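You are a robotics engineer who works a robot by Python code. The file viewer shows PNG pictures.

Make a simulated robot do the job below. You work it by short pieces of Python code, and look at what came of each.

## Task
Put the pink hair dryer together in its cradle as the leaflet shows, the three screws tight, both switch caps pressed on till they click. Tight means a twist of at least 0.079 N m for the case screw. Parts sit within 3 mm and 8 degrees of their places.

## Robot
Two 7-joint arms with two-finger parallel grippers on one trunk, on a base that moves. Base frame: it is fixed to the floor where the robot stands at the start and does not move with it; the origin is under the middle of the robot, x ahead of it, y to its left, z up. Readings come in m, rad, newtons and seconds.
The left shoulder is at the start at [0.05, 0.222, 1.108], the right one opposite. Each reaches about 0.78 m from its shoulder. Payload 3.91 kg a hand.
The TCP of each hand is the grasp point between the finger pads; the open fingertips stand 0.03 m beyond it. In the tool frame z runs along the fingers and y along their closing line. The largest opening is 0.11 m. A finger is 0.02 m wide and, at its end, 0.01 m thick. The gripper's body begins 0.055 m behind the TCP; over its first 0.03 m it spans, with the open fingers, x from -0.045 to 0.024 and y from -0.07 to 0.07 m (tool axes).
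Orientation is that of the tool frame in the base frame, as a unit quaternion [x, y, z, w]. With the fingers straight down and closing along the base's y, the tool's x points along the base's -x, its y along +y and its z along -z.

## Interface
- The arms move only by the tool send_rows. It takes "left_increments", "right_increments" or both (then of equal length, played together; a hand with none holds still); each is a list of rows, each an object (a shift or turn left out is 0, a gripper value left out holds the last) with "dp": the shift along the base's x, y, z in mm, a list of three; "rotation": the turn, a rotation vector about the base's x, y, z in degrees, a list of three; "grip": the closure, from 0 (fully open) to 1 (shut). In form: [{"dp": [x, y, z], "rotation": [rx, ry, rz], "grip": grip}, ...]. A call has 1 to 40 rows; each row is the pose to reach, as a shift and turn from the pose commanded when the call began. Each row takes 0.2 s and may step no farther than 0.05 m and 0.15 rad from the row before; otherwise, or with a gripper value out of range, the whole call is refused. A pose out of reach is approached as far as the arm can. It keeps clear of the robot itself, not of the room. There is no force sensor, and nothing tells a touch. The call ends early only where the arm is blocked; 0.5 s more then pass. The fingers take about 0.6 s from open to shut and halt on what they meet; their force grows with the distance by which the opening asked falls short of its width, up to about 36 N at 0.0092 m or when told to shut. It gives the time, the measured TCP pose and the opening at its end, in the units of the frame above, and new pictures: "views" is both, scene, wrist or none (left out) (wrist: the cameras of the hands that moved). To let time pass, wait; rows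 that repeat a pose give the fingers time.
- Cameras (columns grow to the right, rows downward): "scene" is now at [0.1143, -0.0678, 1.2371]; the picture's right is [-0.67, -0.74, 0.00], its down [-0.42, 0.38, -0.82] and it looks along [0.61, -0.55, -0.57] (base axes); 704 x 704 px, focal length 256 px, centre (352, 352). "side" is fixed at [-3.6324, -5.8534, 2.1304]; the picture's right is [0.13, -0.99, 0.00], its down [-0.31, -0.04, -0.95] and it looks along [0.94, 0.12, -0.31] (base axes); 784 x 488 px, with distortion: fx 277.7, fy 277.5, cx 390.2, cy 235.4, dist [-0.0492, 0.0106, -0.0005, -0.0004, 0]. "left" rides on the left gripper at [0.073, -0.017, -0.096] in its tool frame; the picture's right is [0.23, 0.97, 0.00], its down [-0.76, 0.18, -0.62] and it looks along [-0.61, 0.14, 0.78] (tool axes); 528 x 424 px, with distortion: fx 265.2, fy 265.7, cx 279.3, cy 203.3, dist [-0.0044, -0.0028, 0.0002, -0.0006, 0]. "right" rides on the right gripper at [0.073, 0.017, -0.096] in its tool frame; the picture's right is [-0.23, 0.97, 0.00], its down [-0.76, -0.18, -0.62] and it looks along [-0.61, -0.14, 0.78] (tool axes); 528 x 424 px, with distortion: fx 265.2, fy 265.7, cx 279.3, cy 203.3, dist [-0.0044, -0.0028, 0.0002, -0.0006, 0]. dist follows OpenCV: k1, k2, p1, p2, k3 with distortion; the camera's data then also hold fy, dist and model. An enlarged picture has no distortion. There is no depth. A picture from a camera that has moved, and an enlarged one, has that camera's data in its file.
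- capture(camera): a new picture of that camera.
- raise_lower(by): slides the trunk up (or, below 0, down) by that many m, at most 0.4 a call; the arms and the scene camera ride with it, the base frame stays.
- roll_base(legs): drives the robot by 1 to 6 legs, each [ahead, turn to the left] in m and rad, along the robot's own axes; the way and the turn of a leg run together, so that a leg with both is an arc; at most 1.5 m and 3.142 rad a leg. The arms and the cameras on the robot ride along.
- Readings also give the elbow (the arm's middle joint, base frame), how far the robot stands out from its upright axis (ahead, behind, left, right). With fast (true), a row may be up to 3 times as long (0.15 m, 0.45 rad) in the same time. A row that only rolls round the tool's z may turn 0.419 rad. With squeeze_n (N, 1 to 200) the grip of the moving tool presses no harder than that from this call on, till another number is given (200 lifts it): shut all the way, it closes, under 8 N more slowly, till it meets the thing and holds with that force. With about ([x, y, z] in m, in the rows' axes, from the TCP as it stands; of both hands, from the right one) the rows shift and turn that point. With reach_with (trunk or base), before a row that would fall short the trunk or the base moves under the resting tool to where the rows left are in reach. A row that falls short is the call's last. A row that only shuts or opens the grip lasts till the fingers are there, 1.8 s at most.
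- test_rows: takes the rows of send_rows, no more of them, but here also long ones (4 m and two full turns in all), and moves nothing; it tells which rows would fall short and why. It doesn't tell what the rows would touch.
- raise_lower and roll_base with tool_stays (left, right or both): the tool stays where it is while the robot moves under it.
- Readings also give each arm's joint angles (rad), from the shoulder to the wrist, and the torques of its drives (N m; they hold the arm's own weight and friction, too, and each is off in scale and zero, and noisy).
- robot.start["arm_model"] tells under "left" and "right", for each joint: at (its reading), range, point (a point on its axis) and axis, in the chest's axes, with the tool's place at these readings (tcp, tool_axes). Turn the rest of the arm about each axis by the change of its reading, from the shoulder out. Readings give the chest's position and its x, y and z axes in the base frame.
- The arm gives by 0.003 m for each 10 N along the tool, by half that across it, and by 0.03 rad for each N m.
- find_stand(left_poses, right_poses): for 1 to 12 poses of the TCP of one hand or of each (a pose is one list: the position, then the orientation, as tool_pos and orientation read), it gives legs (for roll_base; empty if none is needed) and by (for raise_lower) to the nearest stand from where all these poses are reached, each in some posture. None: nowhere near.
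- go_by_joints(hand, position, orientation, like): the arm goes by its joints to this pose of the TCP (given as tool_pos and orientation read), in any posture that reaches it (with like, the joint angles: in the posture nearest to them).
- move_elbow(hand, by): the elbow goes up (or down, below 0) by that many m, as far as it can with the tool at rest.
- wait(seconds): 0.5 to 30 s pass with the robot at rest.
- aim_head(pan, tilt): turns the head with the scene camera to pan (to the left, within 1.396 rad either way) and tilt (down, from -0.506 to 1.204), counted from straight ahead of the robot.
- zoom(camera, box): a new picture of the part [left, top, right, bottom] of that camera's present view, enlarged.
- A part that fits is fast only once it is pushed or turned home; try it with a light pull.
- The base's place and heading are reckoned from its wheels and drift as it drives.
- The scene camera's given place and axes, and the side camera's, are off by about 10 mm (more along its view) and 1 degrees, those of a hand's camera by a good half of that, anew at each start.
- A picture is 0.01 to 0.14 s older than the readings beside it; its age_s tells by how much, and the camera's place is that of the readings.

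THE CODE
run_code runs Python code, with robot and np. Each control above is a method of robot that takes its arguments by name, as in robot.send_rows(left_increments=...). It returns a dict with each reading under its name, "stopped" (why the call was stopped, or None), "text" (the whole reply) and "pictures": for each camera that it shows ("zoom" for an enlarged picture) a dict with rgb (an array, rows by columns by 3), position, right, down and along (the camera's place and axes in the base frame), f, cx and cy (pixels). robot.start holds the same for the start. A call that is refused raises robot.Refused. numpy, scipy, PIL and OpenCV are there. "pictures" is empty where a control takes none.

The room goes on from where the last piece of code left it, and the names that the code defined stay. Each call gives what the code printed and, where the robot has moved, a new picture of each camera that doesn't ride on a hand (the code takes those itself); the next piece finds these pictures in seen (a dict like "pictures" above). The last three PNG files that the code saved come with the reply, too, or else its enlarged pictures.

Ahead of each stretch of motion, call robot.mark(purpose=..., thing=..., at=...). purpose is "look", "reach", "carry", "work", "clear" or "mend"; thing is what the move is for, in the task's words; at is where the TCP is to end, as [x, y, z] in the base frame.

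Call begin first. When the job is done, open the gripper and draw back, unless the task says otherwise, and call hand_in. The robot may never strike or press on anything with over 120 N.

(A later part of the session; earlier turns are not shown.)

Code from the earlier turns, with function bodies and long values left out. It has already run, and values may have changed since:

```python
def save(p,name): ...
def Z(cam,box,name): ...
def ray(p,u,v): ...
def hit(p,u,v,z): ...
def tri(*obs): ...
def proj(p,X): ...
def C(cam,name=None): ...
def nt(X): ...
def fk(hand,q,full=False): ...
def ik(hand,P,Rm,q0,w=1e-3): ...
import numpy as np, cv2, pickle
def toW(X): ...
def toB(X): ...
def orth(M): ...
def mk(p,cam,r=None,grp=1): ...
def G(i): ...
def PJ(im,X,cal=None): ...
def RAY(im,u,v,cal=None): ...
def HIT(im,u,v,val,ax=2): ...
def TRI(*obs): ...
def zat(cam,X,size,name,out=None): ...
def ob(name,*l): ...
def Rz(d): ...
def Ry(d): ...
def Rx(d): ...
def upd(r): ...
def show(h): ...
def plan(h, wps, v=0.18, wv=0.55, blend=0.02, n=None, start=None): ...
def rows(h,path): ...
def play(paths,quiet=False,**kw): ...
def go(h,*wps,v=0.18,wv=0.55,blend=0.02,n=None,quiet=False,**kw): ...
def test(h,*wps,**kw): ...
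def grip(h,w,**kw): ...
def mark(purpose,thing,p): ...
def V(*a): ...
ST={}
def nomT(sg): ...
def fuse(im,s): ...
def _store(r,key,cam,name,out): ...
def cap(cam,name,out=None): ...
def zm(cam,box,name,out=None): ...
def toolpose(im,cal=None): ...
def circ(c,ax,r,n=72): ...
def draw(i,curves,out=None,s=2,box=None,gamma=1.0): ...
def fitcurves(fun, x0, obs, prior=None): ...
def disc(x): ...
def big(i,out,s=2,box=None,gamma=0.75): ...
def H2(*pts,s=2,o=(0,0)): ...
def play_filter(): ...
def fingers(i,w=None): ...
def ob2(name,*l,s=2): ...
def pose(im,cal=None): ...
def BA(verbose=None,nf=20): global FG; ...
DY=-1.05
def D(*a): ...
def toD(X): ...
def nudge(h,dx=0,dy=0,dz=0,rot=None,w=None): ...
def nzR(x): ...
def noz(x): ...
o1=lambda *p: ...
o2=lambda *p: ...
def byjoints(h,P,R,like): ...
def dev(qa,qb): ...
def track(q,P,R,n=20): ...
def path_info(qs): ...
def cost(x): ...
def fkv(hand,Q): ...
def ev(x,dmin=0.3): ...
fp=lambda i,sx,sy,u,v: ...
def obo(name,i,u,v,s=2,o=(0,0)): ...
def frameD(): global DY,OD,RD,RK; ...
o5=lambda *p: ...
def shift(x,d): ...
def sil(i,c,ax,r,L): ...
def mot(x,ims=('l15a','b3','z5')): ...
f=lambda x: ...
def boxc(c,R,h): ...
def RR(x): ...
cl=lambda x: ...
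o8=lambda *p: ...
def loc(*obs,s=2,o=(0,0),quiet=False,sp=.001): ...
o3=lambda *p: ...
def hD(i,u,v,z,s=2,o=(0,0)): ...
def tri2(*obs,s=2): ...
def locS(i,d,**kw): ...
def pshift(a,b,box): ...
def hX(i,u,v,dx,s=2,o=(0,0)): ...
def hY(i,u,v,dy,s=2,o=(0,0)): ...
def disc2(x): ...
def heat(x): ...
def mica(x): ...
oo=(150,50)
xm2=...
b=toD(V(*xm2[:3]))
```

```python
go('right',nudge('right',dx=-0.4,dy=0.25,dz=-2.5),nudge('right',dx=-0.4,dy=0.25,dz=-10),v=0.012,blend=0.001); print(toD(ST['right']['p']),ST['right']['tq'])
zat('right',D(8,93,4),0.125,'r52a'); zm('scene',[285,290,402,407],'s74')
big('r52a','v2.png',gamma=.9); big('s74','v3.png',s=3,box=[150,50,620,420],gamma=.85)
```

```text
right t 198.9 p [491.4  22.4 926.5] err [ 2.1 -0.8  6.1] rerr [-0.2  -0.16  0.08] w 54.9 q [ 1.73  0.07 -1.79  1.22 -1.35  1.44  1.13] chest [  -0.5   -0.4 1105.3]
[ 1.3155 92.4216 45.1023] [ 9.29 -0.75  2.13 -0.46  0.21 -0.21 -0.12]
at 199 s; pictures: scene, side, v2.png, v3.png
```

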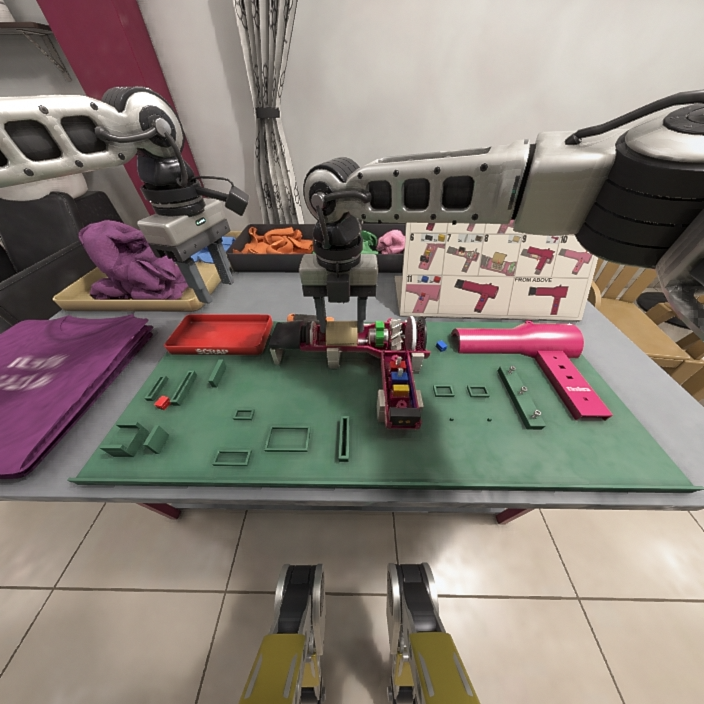

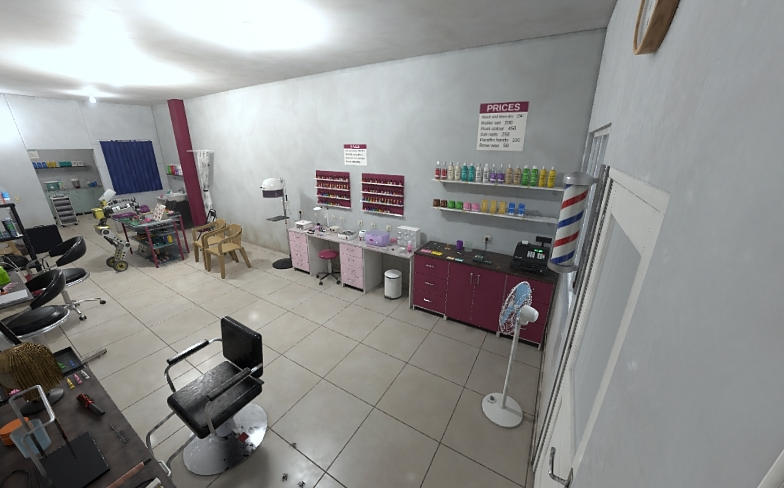

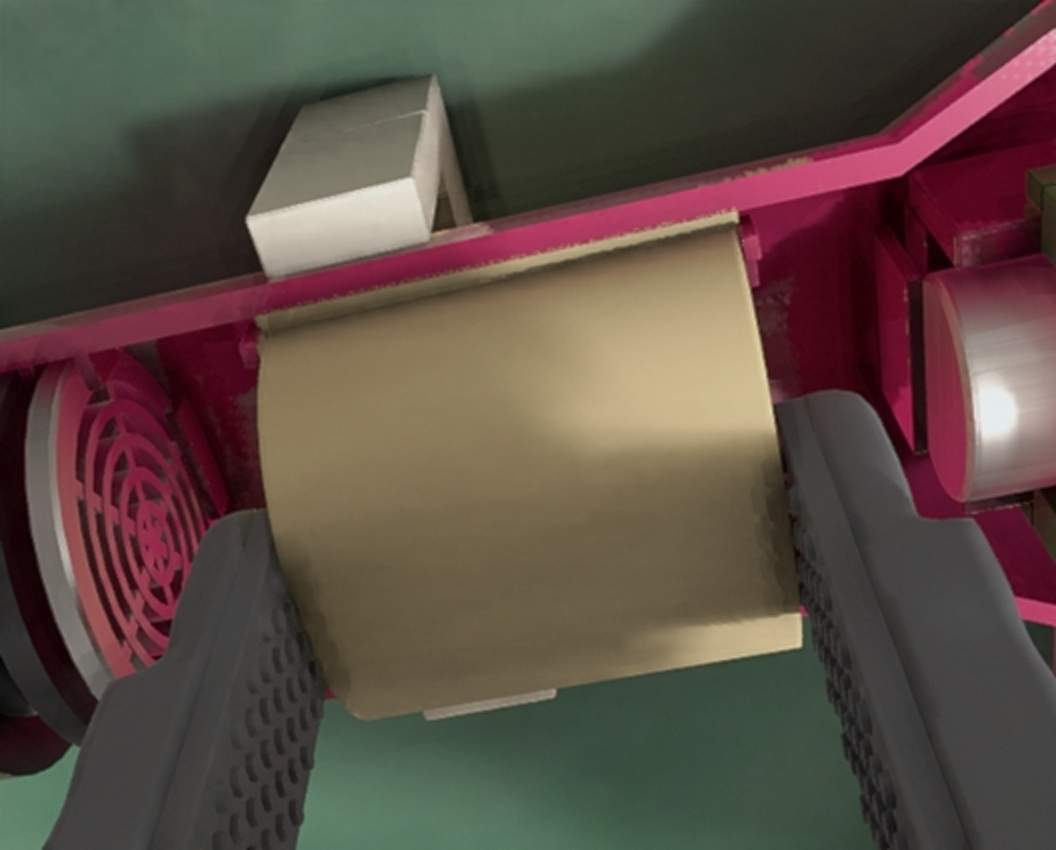

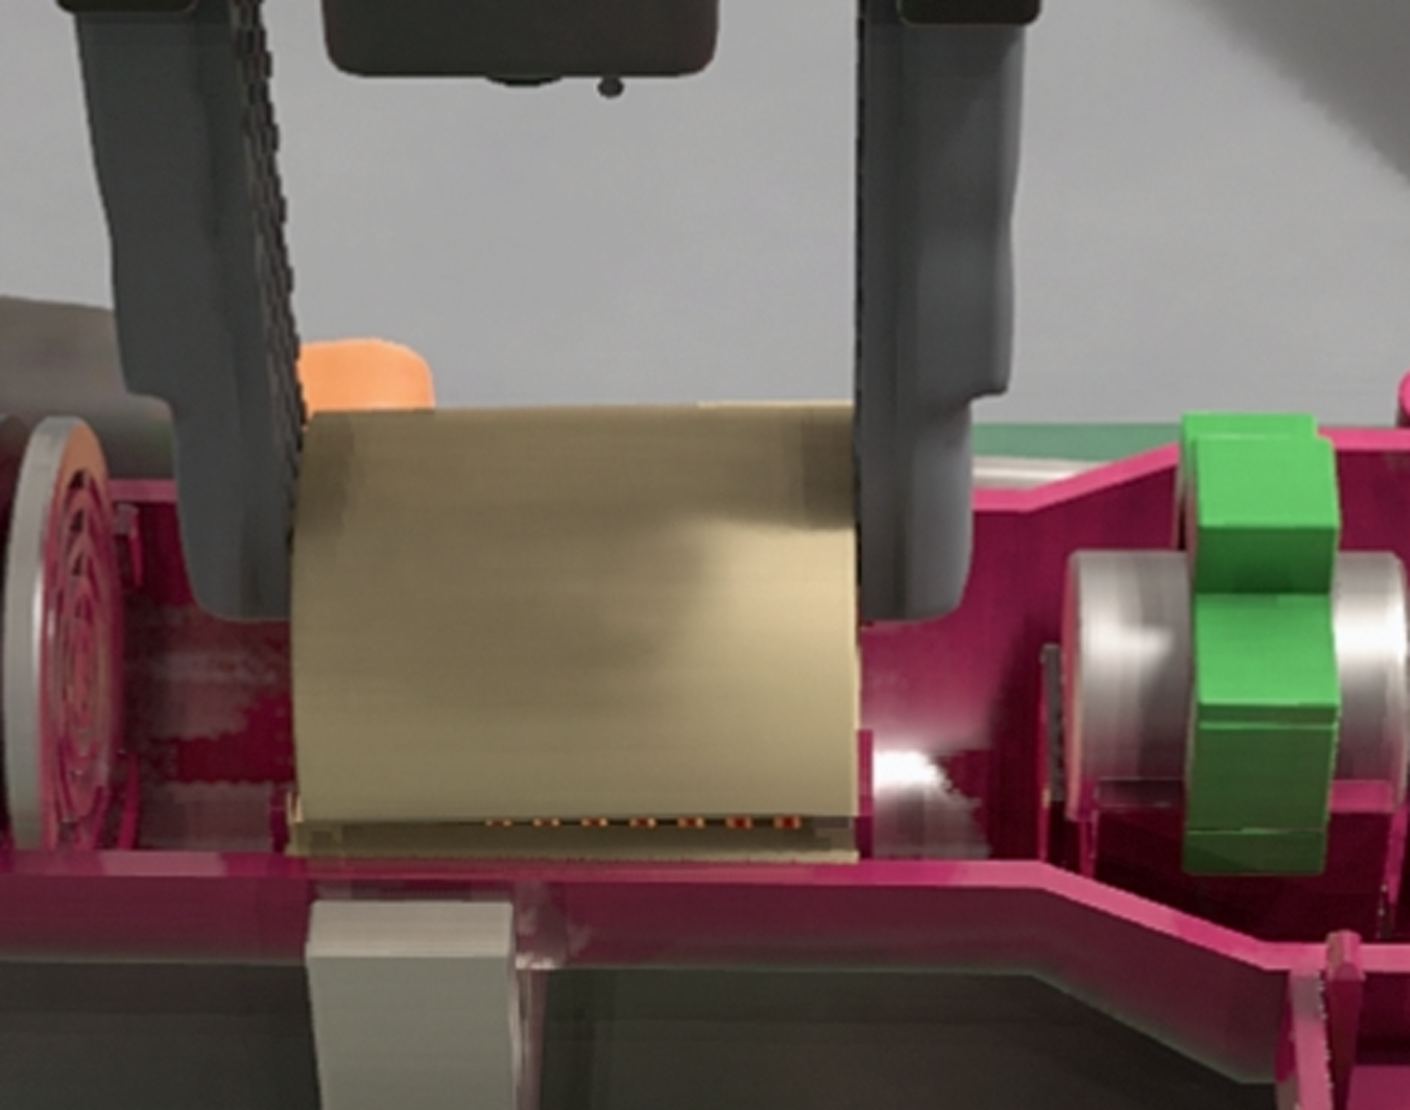

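```python
locS('r52a',dict(mo_fl=(255,316),mo_fr=(737,210)))
oo=(150,50)
locS('s74',dict(mo_nl=(289,853),mo_nr=(857,861)),s=3,o=oo)
xm2=fitcurves(mica,np.r_[D(0,92.8,3)*1e3,25.9,55,DY+90,0,0],[('r52a',7,H2((266,331))),('r52a',6,H2((735,225))),('r52a',1,H2((258,410),(267,510),(298,605),(343,705),(366,720))),('r52a',0,H2((757,290),(778,420),(794,550),(802,635),(800,648))),
 ('s74',5,o3((301,822))),('s74',4,o3((855,816))),('s74',1,o3((293,650),(296,510),(317,410))),('s74',0,o3((858,620),(856,450),(853,401)))],prior=[5,5,5,.2,.4,2,5,2])
b=toD(V(*xm2[:3])); print(xm2.round(2),b.round(2)); print([toD(c).round(1).tolist() for c in mica(xm2)[4:]])
zat('right',D(25,64,2),0.03,'r52b'); zat('right',D(25,121,2),0.03,'r52c'); big('r52b','v1.png',gamma=.7); big('r52c','v2.png',gamma=.7)
big('s74','v3.png',s=8,box=[390,270,470,350],gamma=.8)
```

```text
adj [ 0.   -0.    0.02] [-0.16 -0.17 -0.71] res [ 0.8  0.7 -0.7 -0.8]
tool in D [ 0.4  93.02 44.74] cmd [-0.85 93.2  39.  ]
adj [-0.  0.  0.] [-0.22 -0.22 -0.28] res [ 0.1  0.8 -0.  -0.7]
res [ 1.5 -0.   0.3  0.3 -0.1  1.1 -2.   0.2 -0.  -2.1 -0.1  1.7  1.3 -1.9 -0.2  0.   0.1  0.3 -0.8 -0.8 -1.3 -1.4 -1.2 -0.4 -0.  -0.1 -0.   0.5  0.2  0.1  0.6
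  0.5]
sd [0.25 0.1  0.28 0.11 0.16 0.18 1.07 0.31]
[489.86  22.42 884.3   26.    55.08  88.99   3.15   0.9 ] [-0.22 92.43  2.9 ]
[[-26.1, 64.8, 4.8], [-26.3, 119.9, 3.9], [25.9, 65.0, 1.9], [25.6, 120.1, 1.0]]
at 199 s; pictures: v1.png, v2.png, v3.png
```

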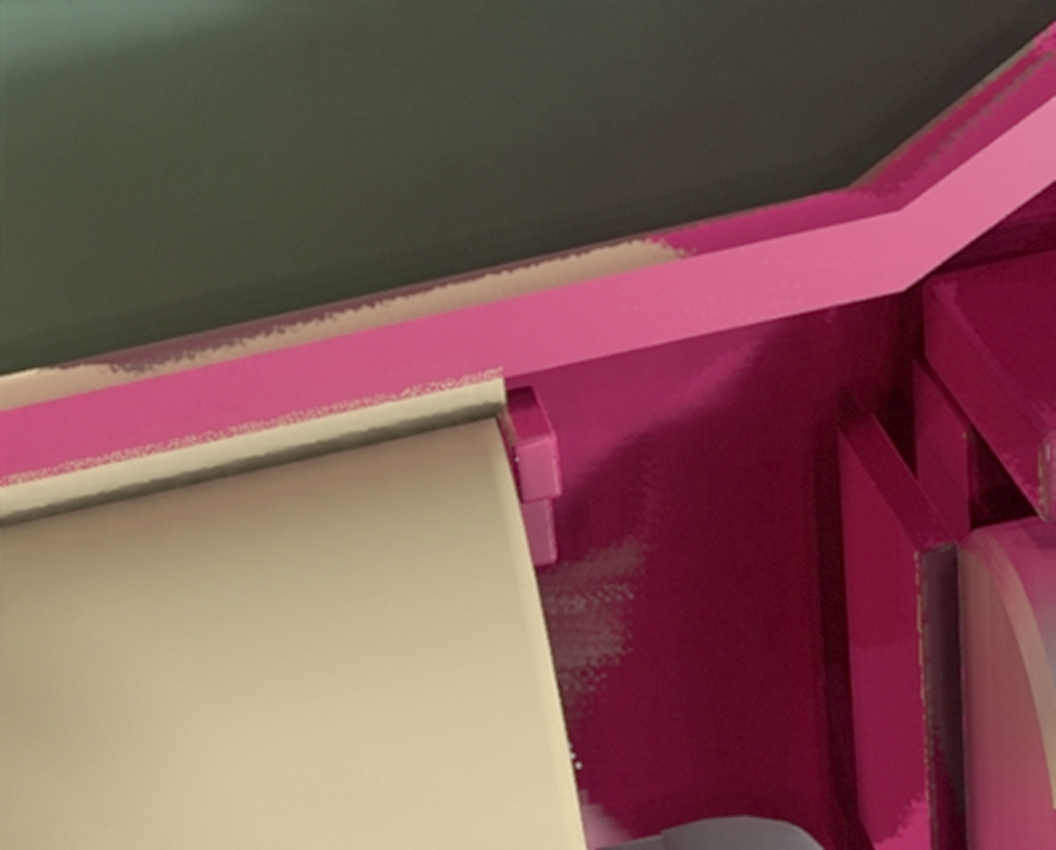

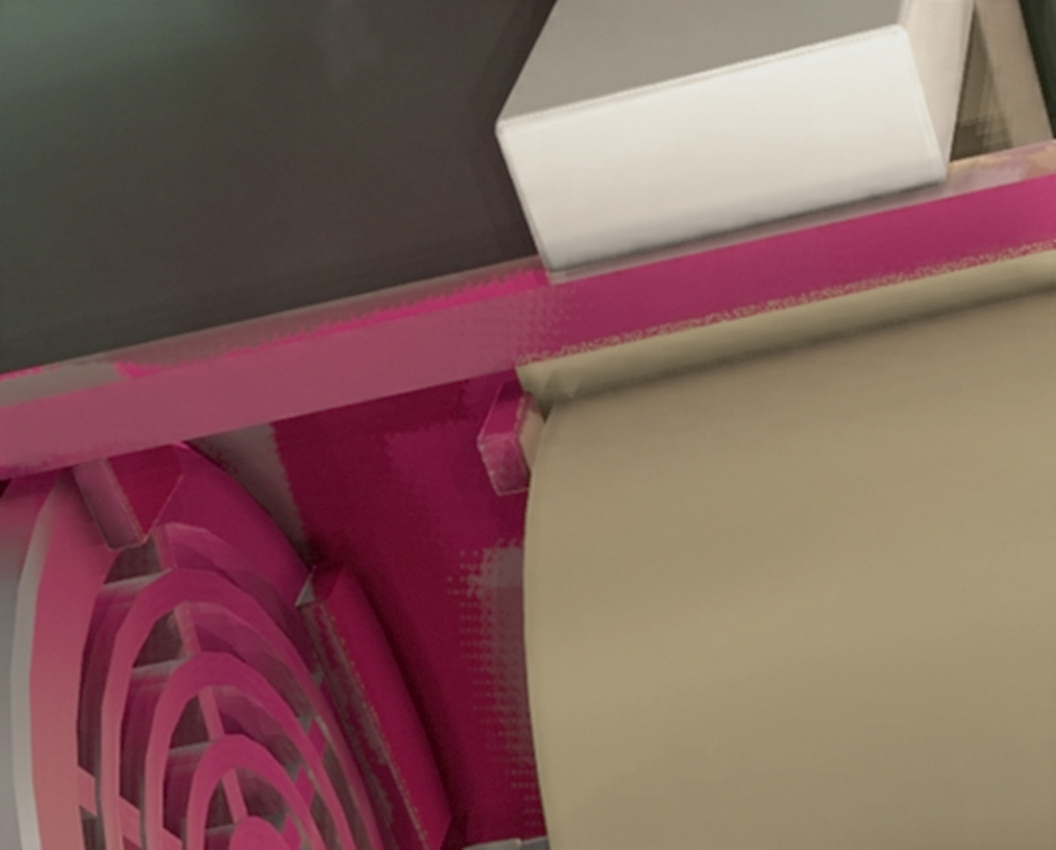

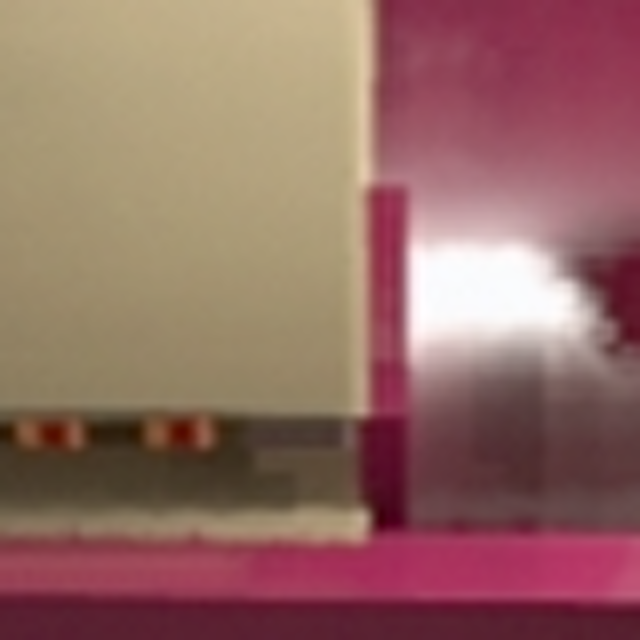

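```python
mark('mend','upper mica half',D(-0.9,94,42))
go('right',nudge('right',dy=0.3,dz=6),nudge('right',dy=0.85,dz=6),nudge('right',dy=0.85,dz=0.3),v=0.01,blend=0.0008); print(toD(ST['right']['p']),ST['right']['tq'])
zat('right',D(8,93,4),0.125,'r53a'); zm('scene',[285,290,402,407],'s75')
big('r53a','v2.png',gamma=.9); big('s75','v3.png',s=3,box=[150,50,620,420],gamma=.85)
```

```text
right t 201.0 p [489.   24.  925.9] err [-0.3 -0.1  5.2] rerr [-0.16 -0.38  0.2 ] w 54.7 q [ 1.73  0.07 -1.79  1.22 -1.35  1.44  1.13] chest [  -0.4   -0.7 1105.3]
[-1.1197 93.9674 44.5023] [10.26 -1.07  3.36 -0.08  0.36 -0.65 -0.03]
at 201 s; pictures: scene, side, v2.png, v3.png
```

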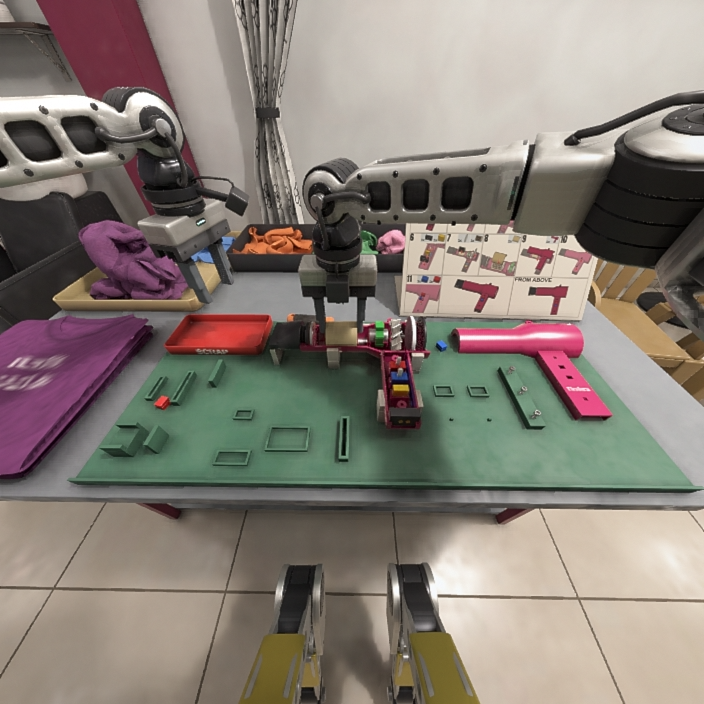

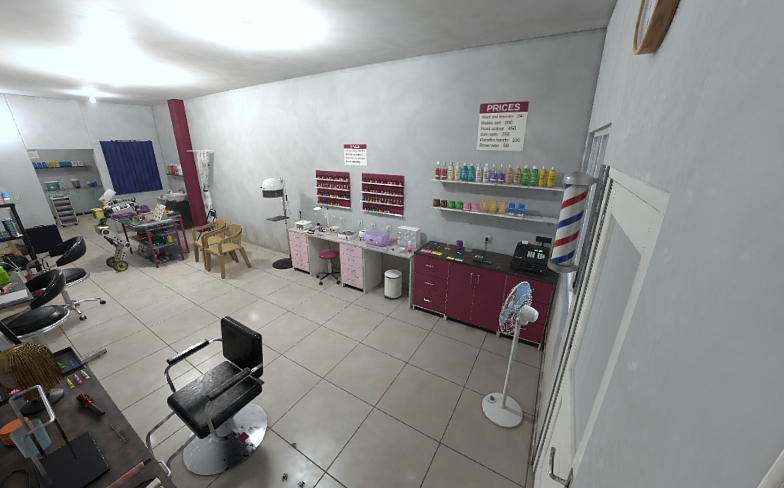

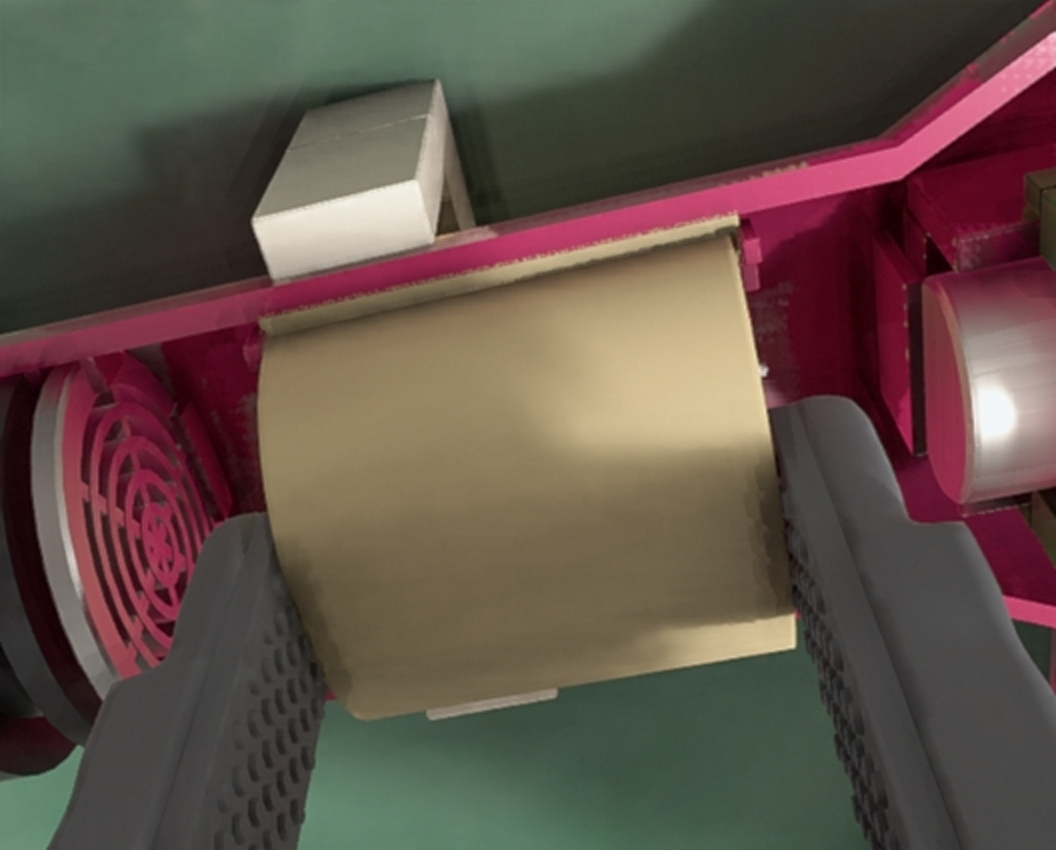

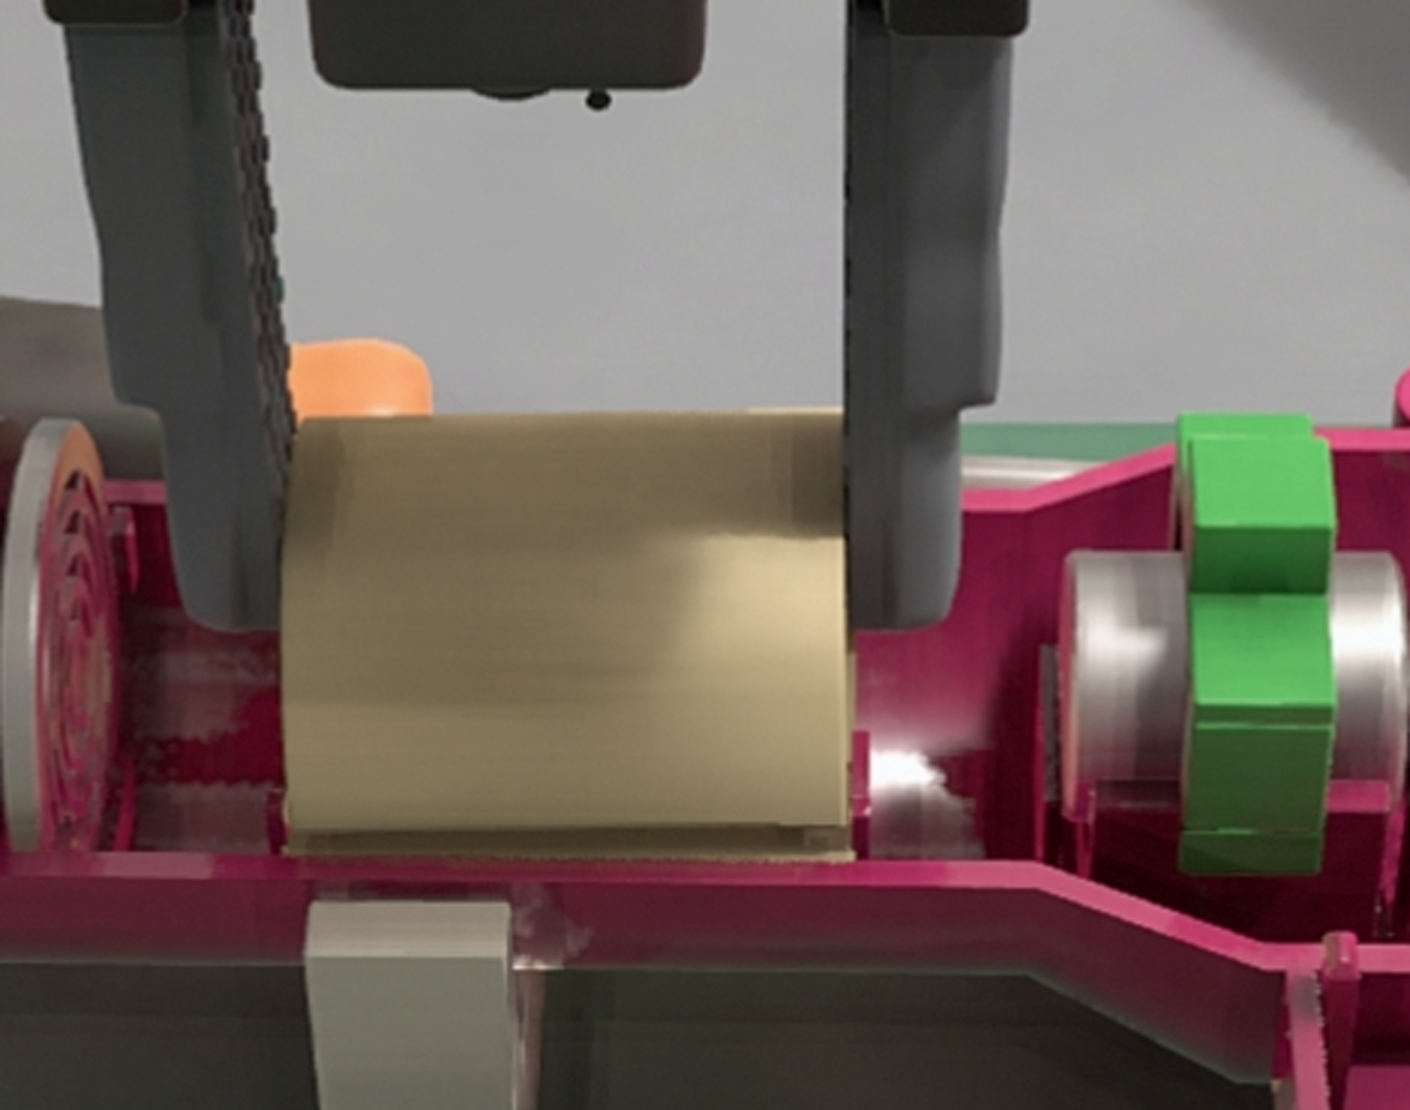

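```python
locS('r53a',dict(mo_fl=(259,319),mo_fr=(739,213)))
oo=(150,50)
locS('s75',dict(mo_nl=(285,854),mo_nr=(853,862)),s=3,o=oo)
xm2=fitcurves(mica,np.r_[D(0,92.8,3)*1e3,25.9,55,DY+90,0,0],[('r53a',7,H2((267,337))),('r53a',6,H2((733,229))),('r53a',1,H2((258,410),(267,510),(298,605),(343,705),(366,720))),('r53a',0,H2((752,290),(773,420),(788,550),(796,635),(794,648))),
 ('s75',5,o3((292,829))),('s75',4,o3((847,824))),('s75',1,o3((281,650),(285,520),(305,419))),('s75',0,o3((848,620),(845,450),(842,408)))],prior=[5,5,5,.2,.4,2,5,2])
b=toD(V(*xm2[:3])); print(xm2.round(2),b.round(2)); print([toD(c).round(1).tolist() for c in mica(xm2)[4:]])
zm('scene',[300,318,372,362],'s75b'); big('s75b','v1.png',gamma=.8)
```

```text
adj [ 0.   -0.01  0.01] [ 0.48  0.03 -0.6 ] res [ 0.4  0.5 -0.4 -0.6]
tool in D [-0.53 93.72 43.35] cmd [-0.85 94.05 39.3 ]
adj [-0.  0. -0.] [-0.17 -0.39 -0.24] res [ 0.1  0.8 -0.  -0.7]
res [ 1.  -0.7 -0.2  0.7  0.   0.9 -2.2  0.  -0.1 -1.6  0.6  2.9  1.5 -2.5  0.3  0.4  0.1 -0.   0.4  0.  -1.4 -1.  -0.6 -0.2 -0.1  0.  -0.1  0.   0.2  0.2  0.5
  0.4]
sd [0.29 0.11 0.34 0.11 0.19 0.19 1.23 0.32]
[489.69  22.92 883.69  25.9   55.08  89.18   2.7    0.9 ] [-0.41 92.92  2.29]
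[[-26.1, 65.2, 3.9], [-26.5, 120.3, 3.1], [25.7, 65.6, 1.5], [25.3, 120.6, 0.6]]
at 201 s; pictures: v1.png
```

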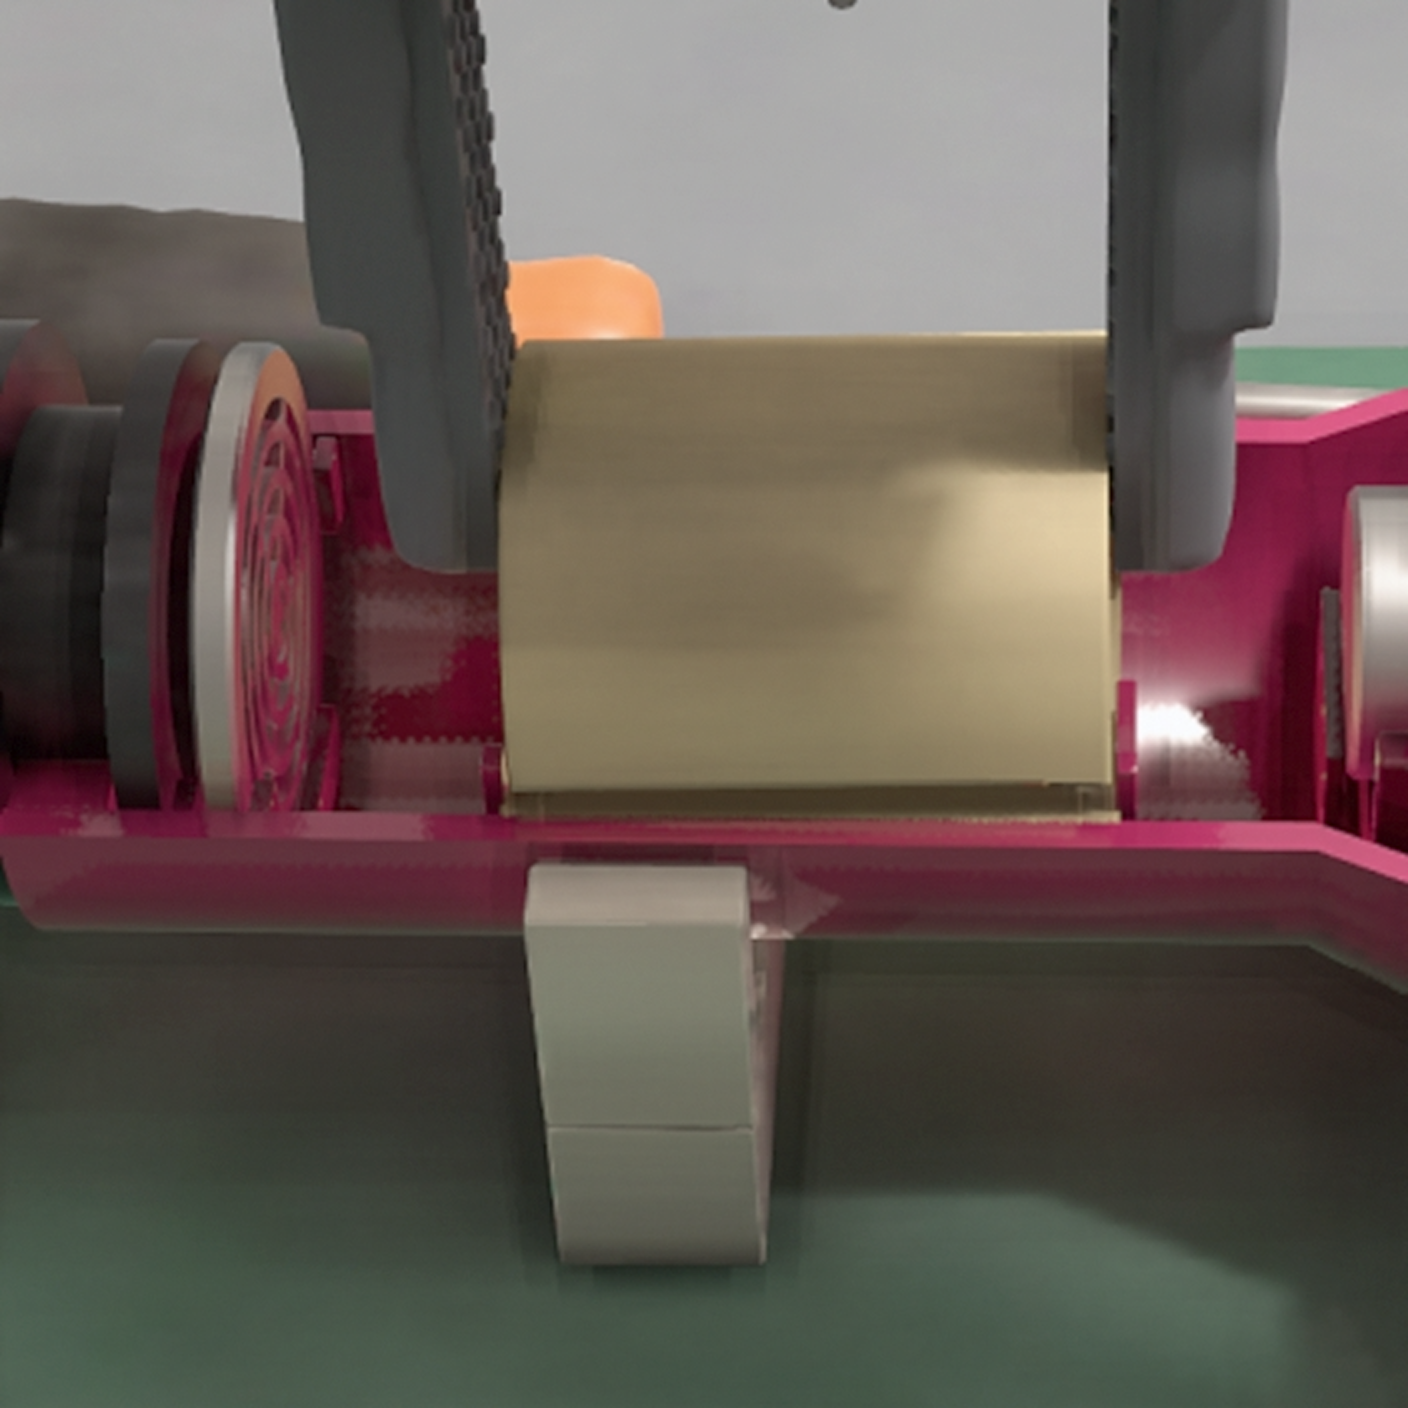

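```python
mark('clear','upper mica half',D(-0.9,94,75))
go('right',nudge('right',dz=3.2),v=0.02,n=2)
grip('right',0.064)
zat('right',D(8,93,4),0.125,'r54a'); zm('scene',[300,318,372,362],'s76')
big('r54a','v2.png',gamma=.9); big('s76','v3.png',gamma=.85)
zm('scene',[440,290,630,440],'s77'); big('s77','v1.png',gamma=1)
```

```text
right t 201.6 p [489.1  24.  925.6] err [-0.2 -0.   1.7] rerr [ 0.04 -0.23  0.06] w 54.6 q [ 1.73  0.08 -1.79  1.22 -1.35  1.44  1.13] chest [  -0.    -0.4 1105.2]
right t 202.2 p [489.1  24.3 923.3] err [-0.2  0.3 -0.6] rerr [ 0.04 -0.23  0.06] w 63.4 q [ 1.73  0.08 -1.79  1.23 -1.35  1.43  1.14] chest [   0.3    1.7 1105.9]
at 202 s; pictures: scene, side, v2.png, v3.png, v1.png
```

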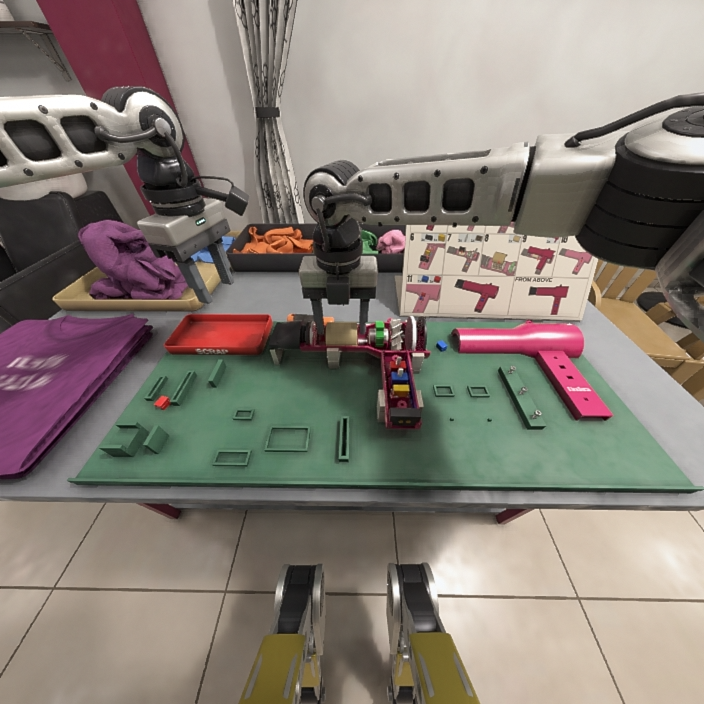

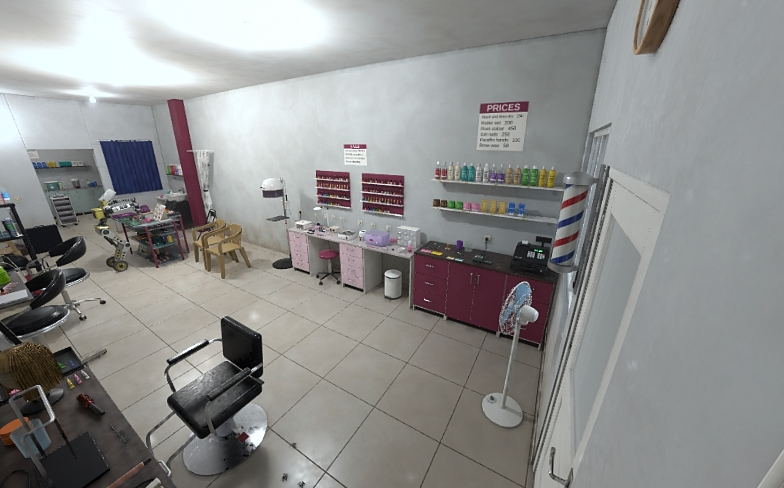

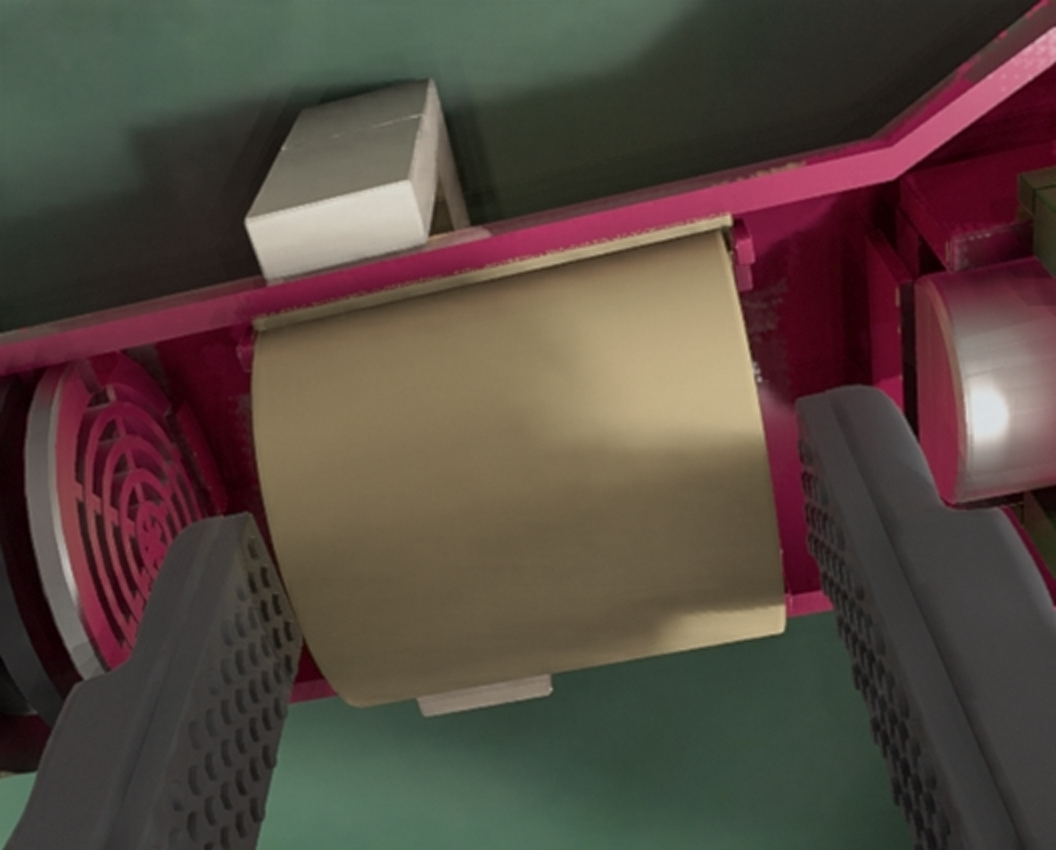

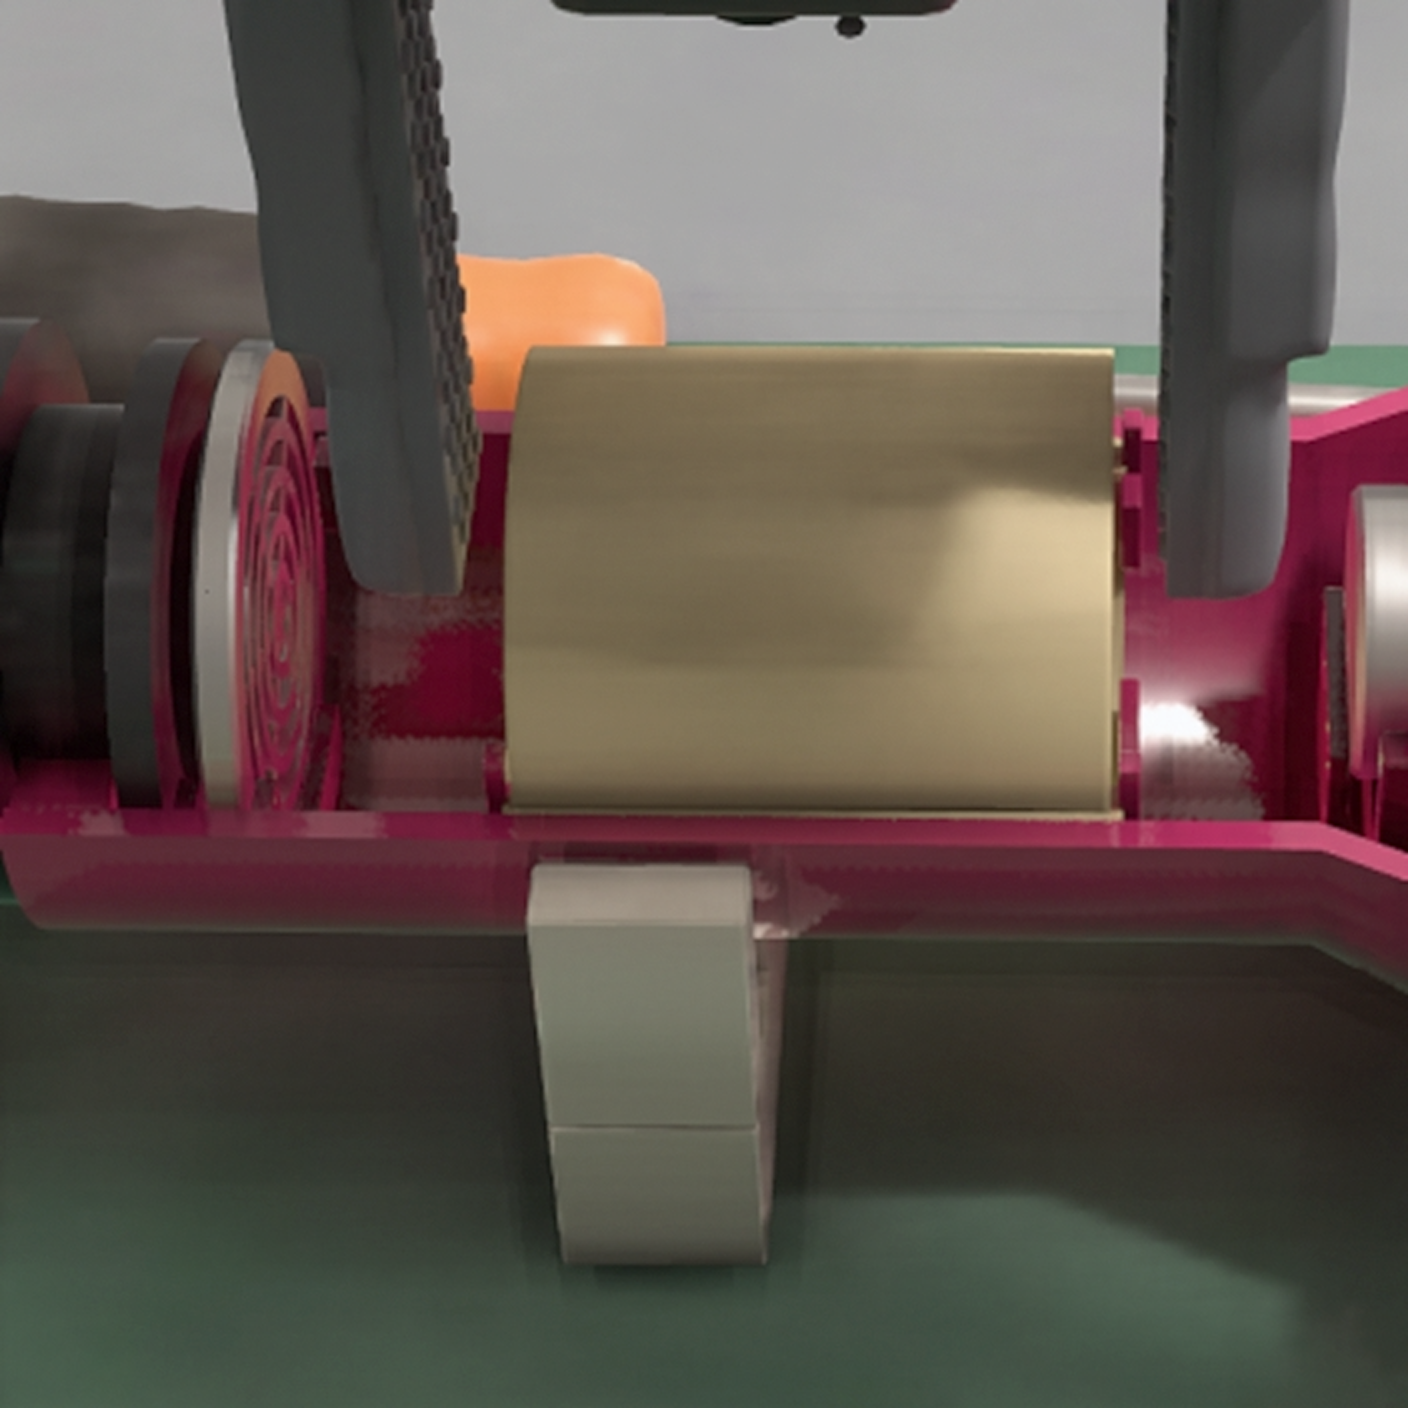

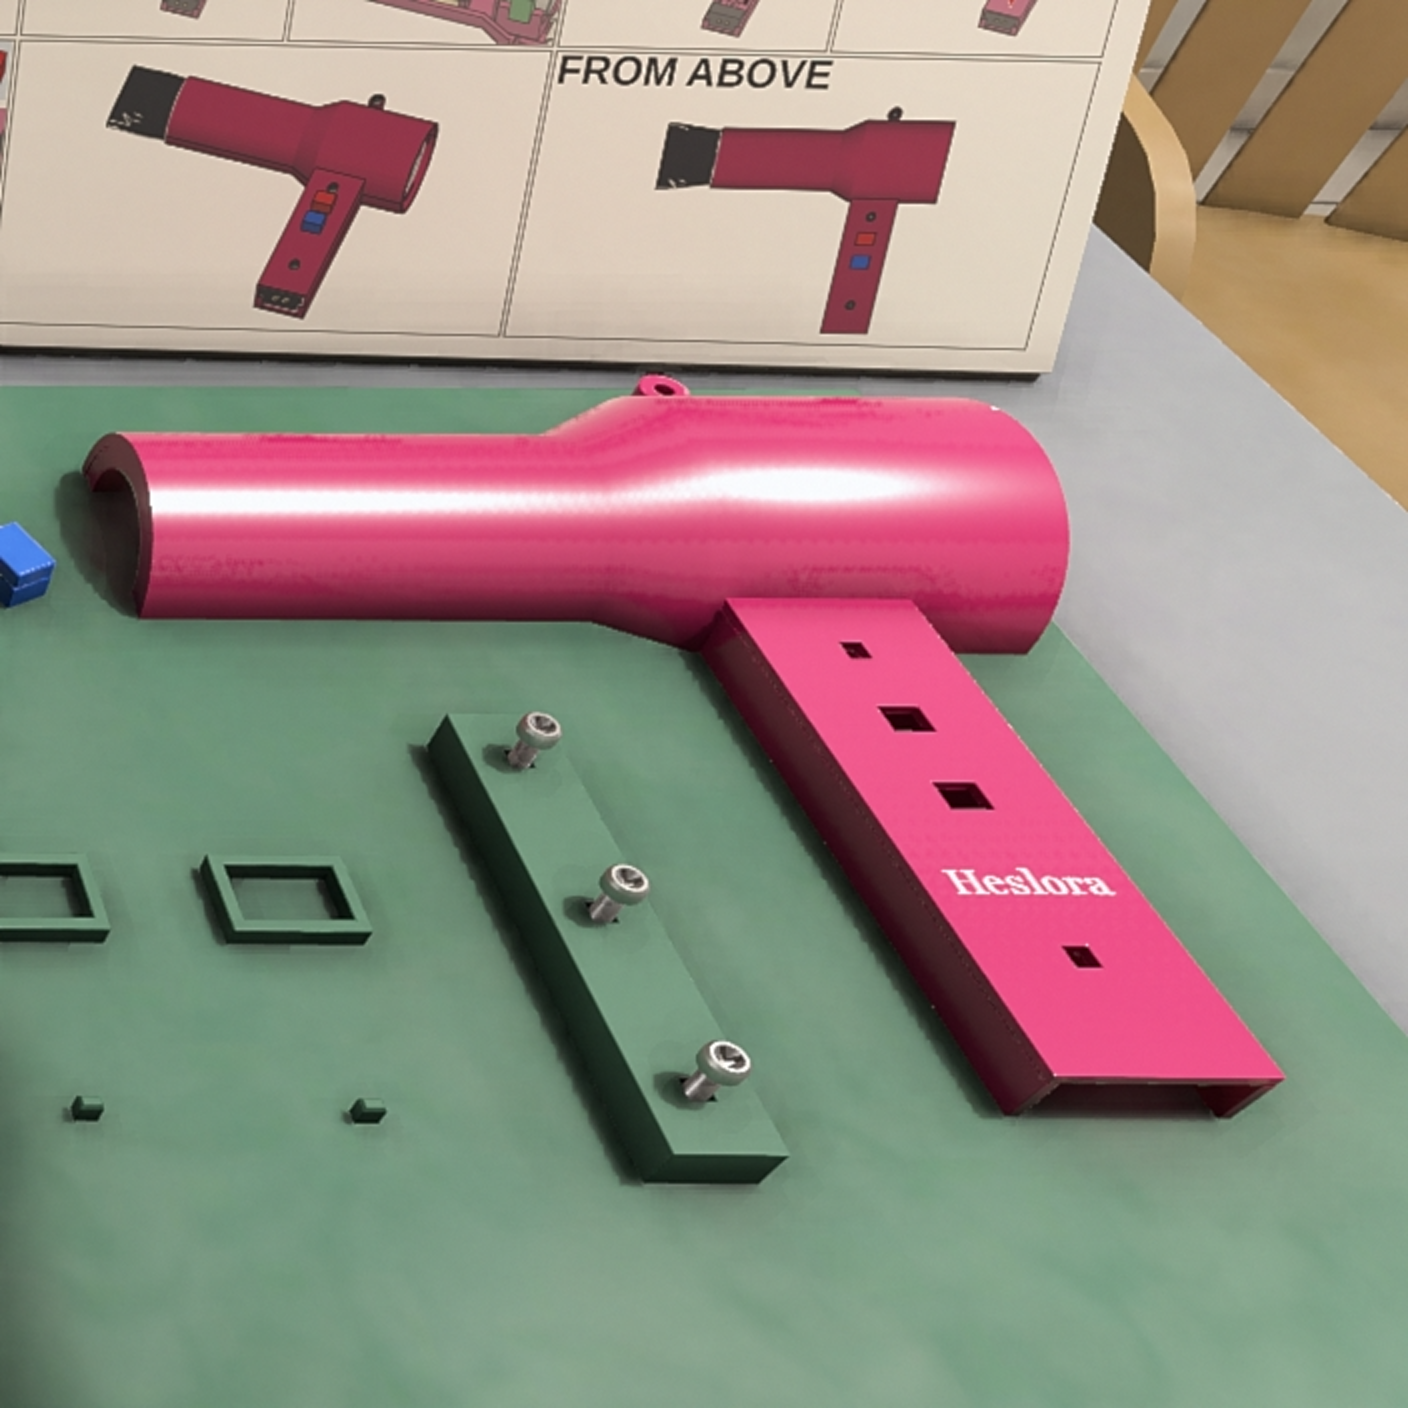

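```python
US=dict(h1=(-56.2,0,16),h2=(-79.05,0,16),h3=(-103.1,0,16),h4=(-147.9,0,16),el=(-178,24,16),er=(-178,-24,16),elb=(-178,24,0),erb=(-178,-24,0),rl=(-37.7,24,16),rr=(-37.7,-24,16),fn=(-30,169.2,0),rn=(-41,-61.8,0),ff=(30,169.2,0),rf=(41,-61.8,0),ear=(47.7,0,16))
UK=list(US)
def upose(x): return V(*x[:3]),Rz(x[3])@Rx(x[4])@Ry(x[5])
def ushell(x):
    c,R=upose(x); T=lambda P:c+np.asarray(P,float)@R.T/1e3
    t=np.radians(np.linspace(0,180,61))
    arc=lambda r,y:T(np.stack([r*np.cos(t),y+0*t,r*np.sin(t)],1))
    return [T(US[k]) for k in UK]+[arc(30,169.2),arc(41,-61.8),T([(-30,169.2,0),(-30,48,0),(-41,24,0),(-178,24,0),(-178,24,16),(-37.7,24,16),(-37.7,-24,16),(-178,-24,16),(-178,-24,0),(-41,-24,0),(-41,-61.8,0)]),T([(30,169.2,0),(30,48,0),(41,24,0),(41,-61.8,0)])]
def uo(i,d,s=2,o=(0,0)): return [(i,UK.index(k),H2(p,s=s,o=o)) for k,p in d.items()]
xu=fitcurves(ushell,[516,-379,832.6,-1.3,0,0],uo('s77',dict(h1=(855,650),h2=(906,718),h3=(963,796),h4=(1082,957),el=(1054,1078),er=(1285,1080),elb=(1007,1116),rl=(727,599),rr=(912,601),fn=(139,617),rn=(1030,654),ear=(662,389))),prior=[10,10,.3,3,.1,.1])
print(xu.round(2)); draw('s77',ushell(xu),'v1.png')
print('tip',tri2(('l18a',129,216),('l6d',135,337)))
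print('neck',tri2(('l18a',140,655),('l6d',832,487)),tri2(('l18a',140,655),('s71',808,567)))
big('l11c','v2.png'); big('r12c','v3.png')
```

```text
res [ 0.7  0.8  0.3  0.9  0.1  0.4 -0.6 -0.1  0.1 -0.4  0.8 -0.2 -0.2 -0.1 -0.9 -0.1 -0.4 -0.4  0.1 -0.4 -1.5 -0.9  1.3  0.8 -0.1  0.   0.2 -0.  -0.2 -0.1]
sd [0.31 0.38 0.28 0.12 0.09 0.09]
[ 515.23 -378.99  832.66   -1.31   -0.02   -0.01]
tip (array([ 0.5714, -0.0582,  0.8373]), [0.56, 0.56])
neck (array([0.5727, 0.0437, 0.8444]), [0.53, 0.53]) (array([0.5727, 0.044 , 0.8441]), [0.5, 0.5])
at 202 s; pictures: v1.png, v2.png, v3.png
```

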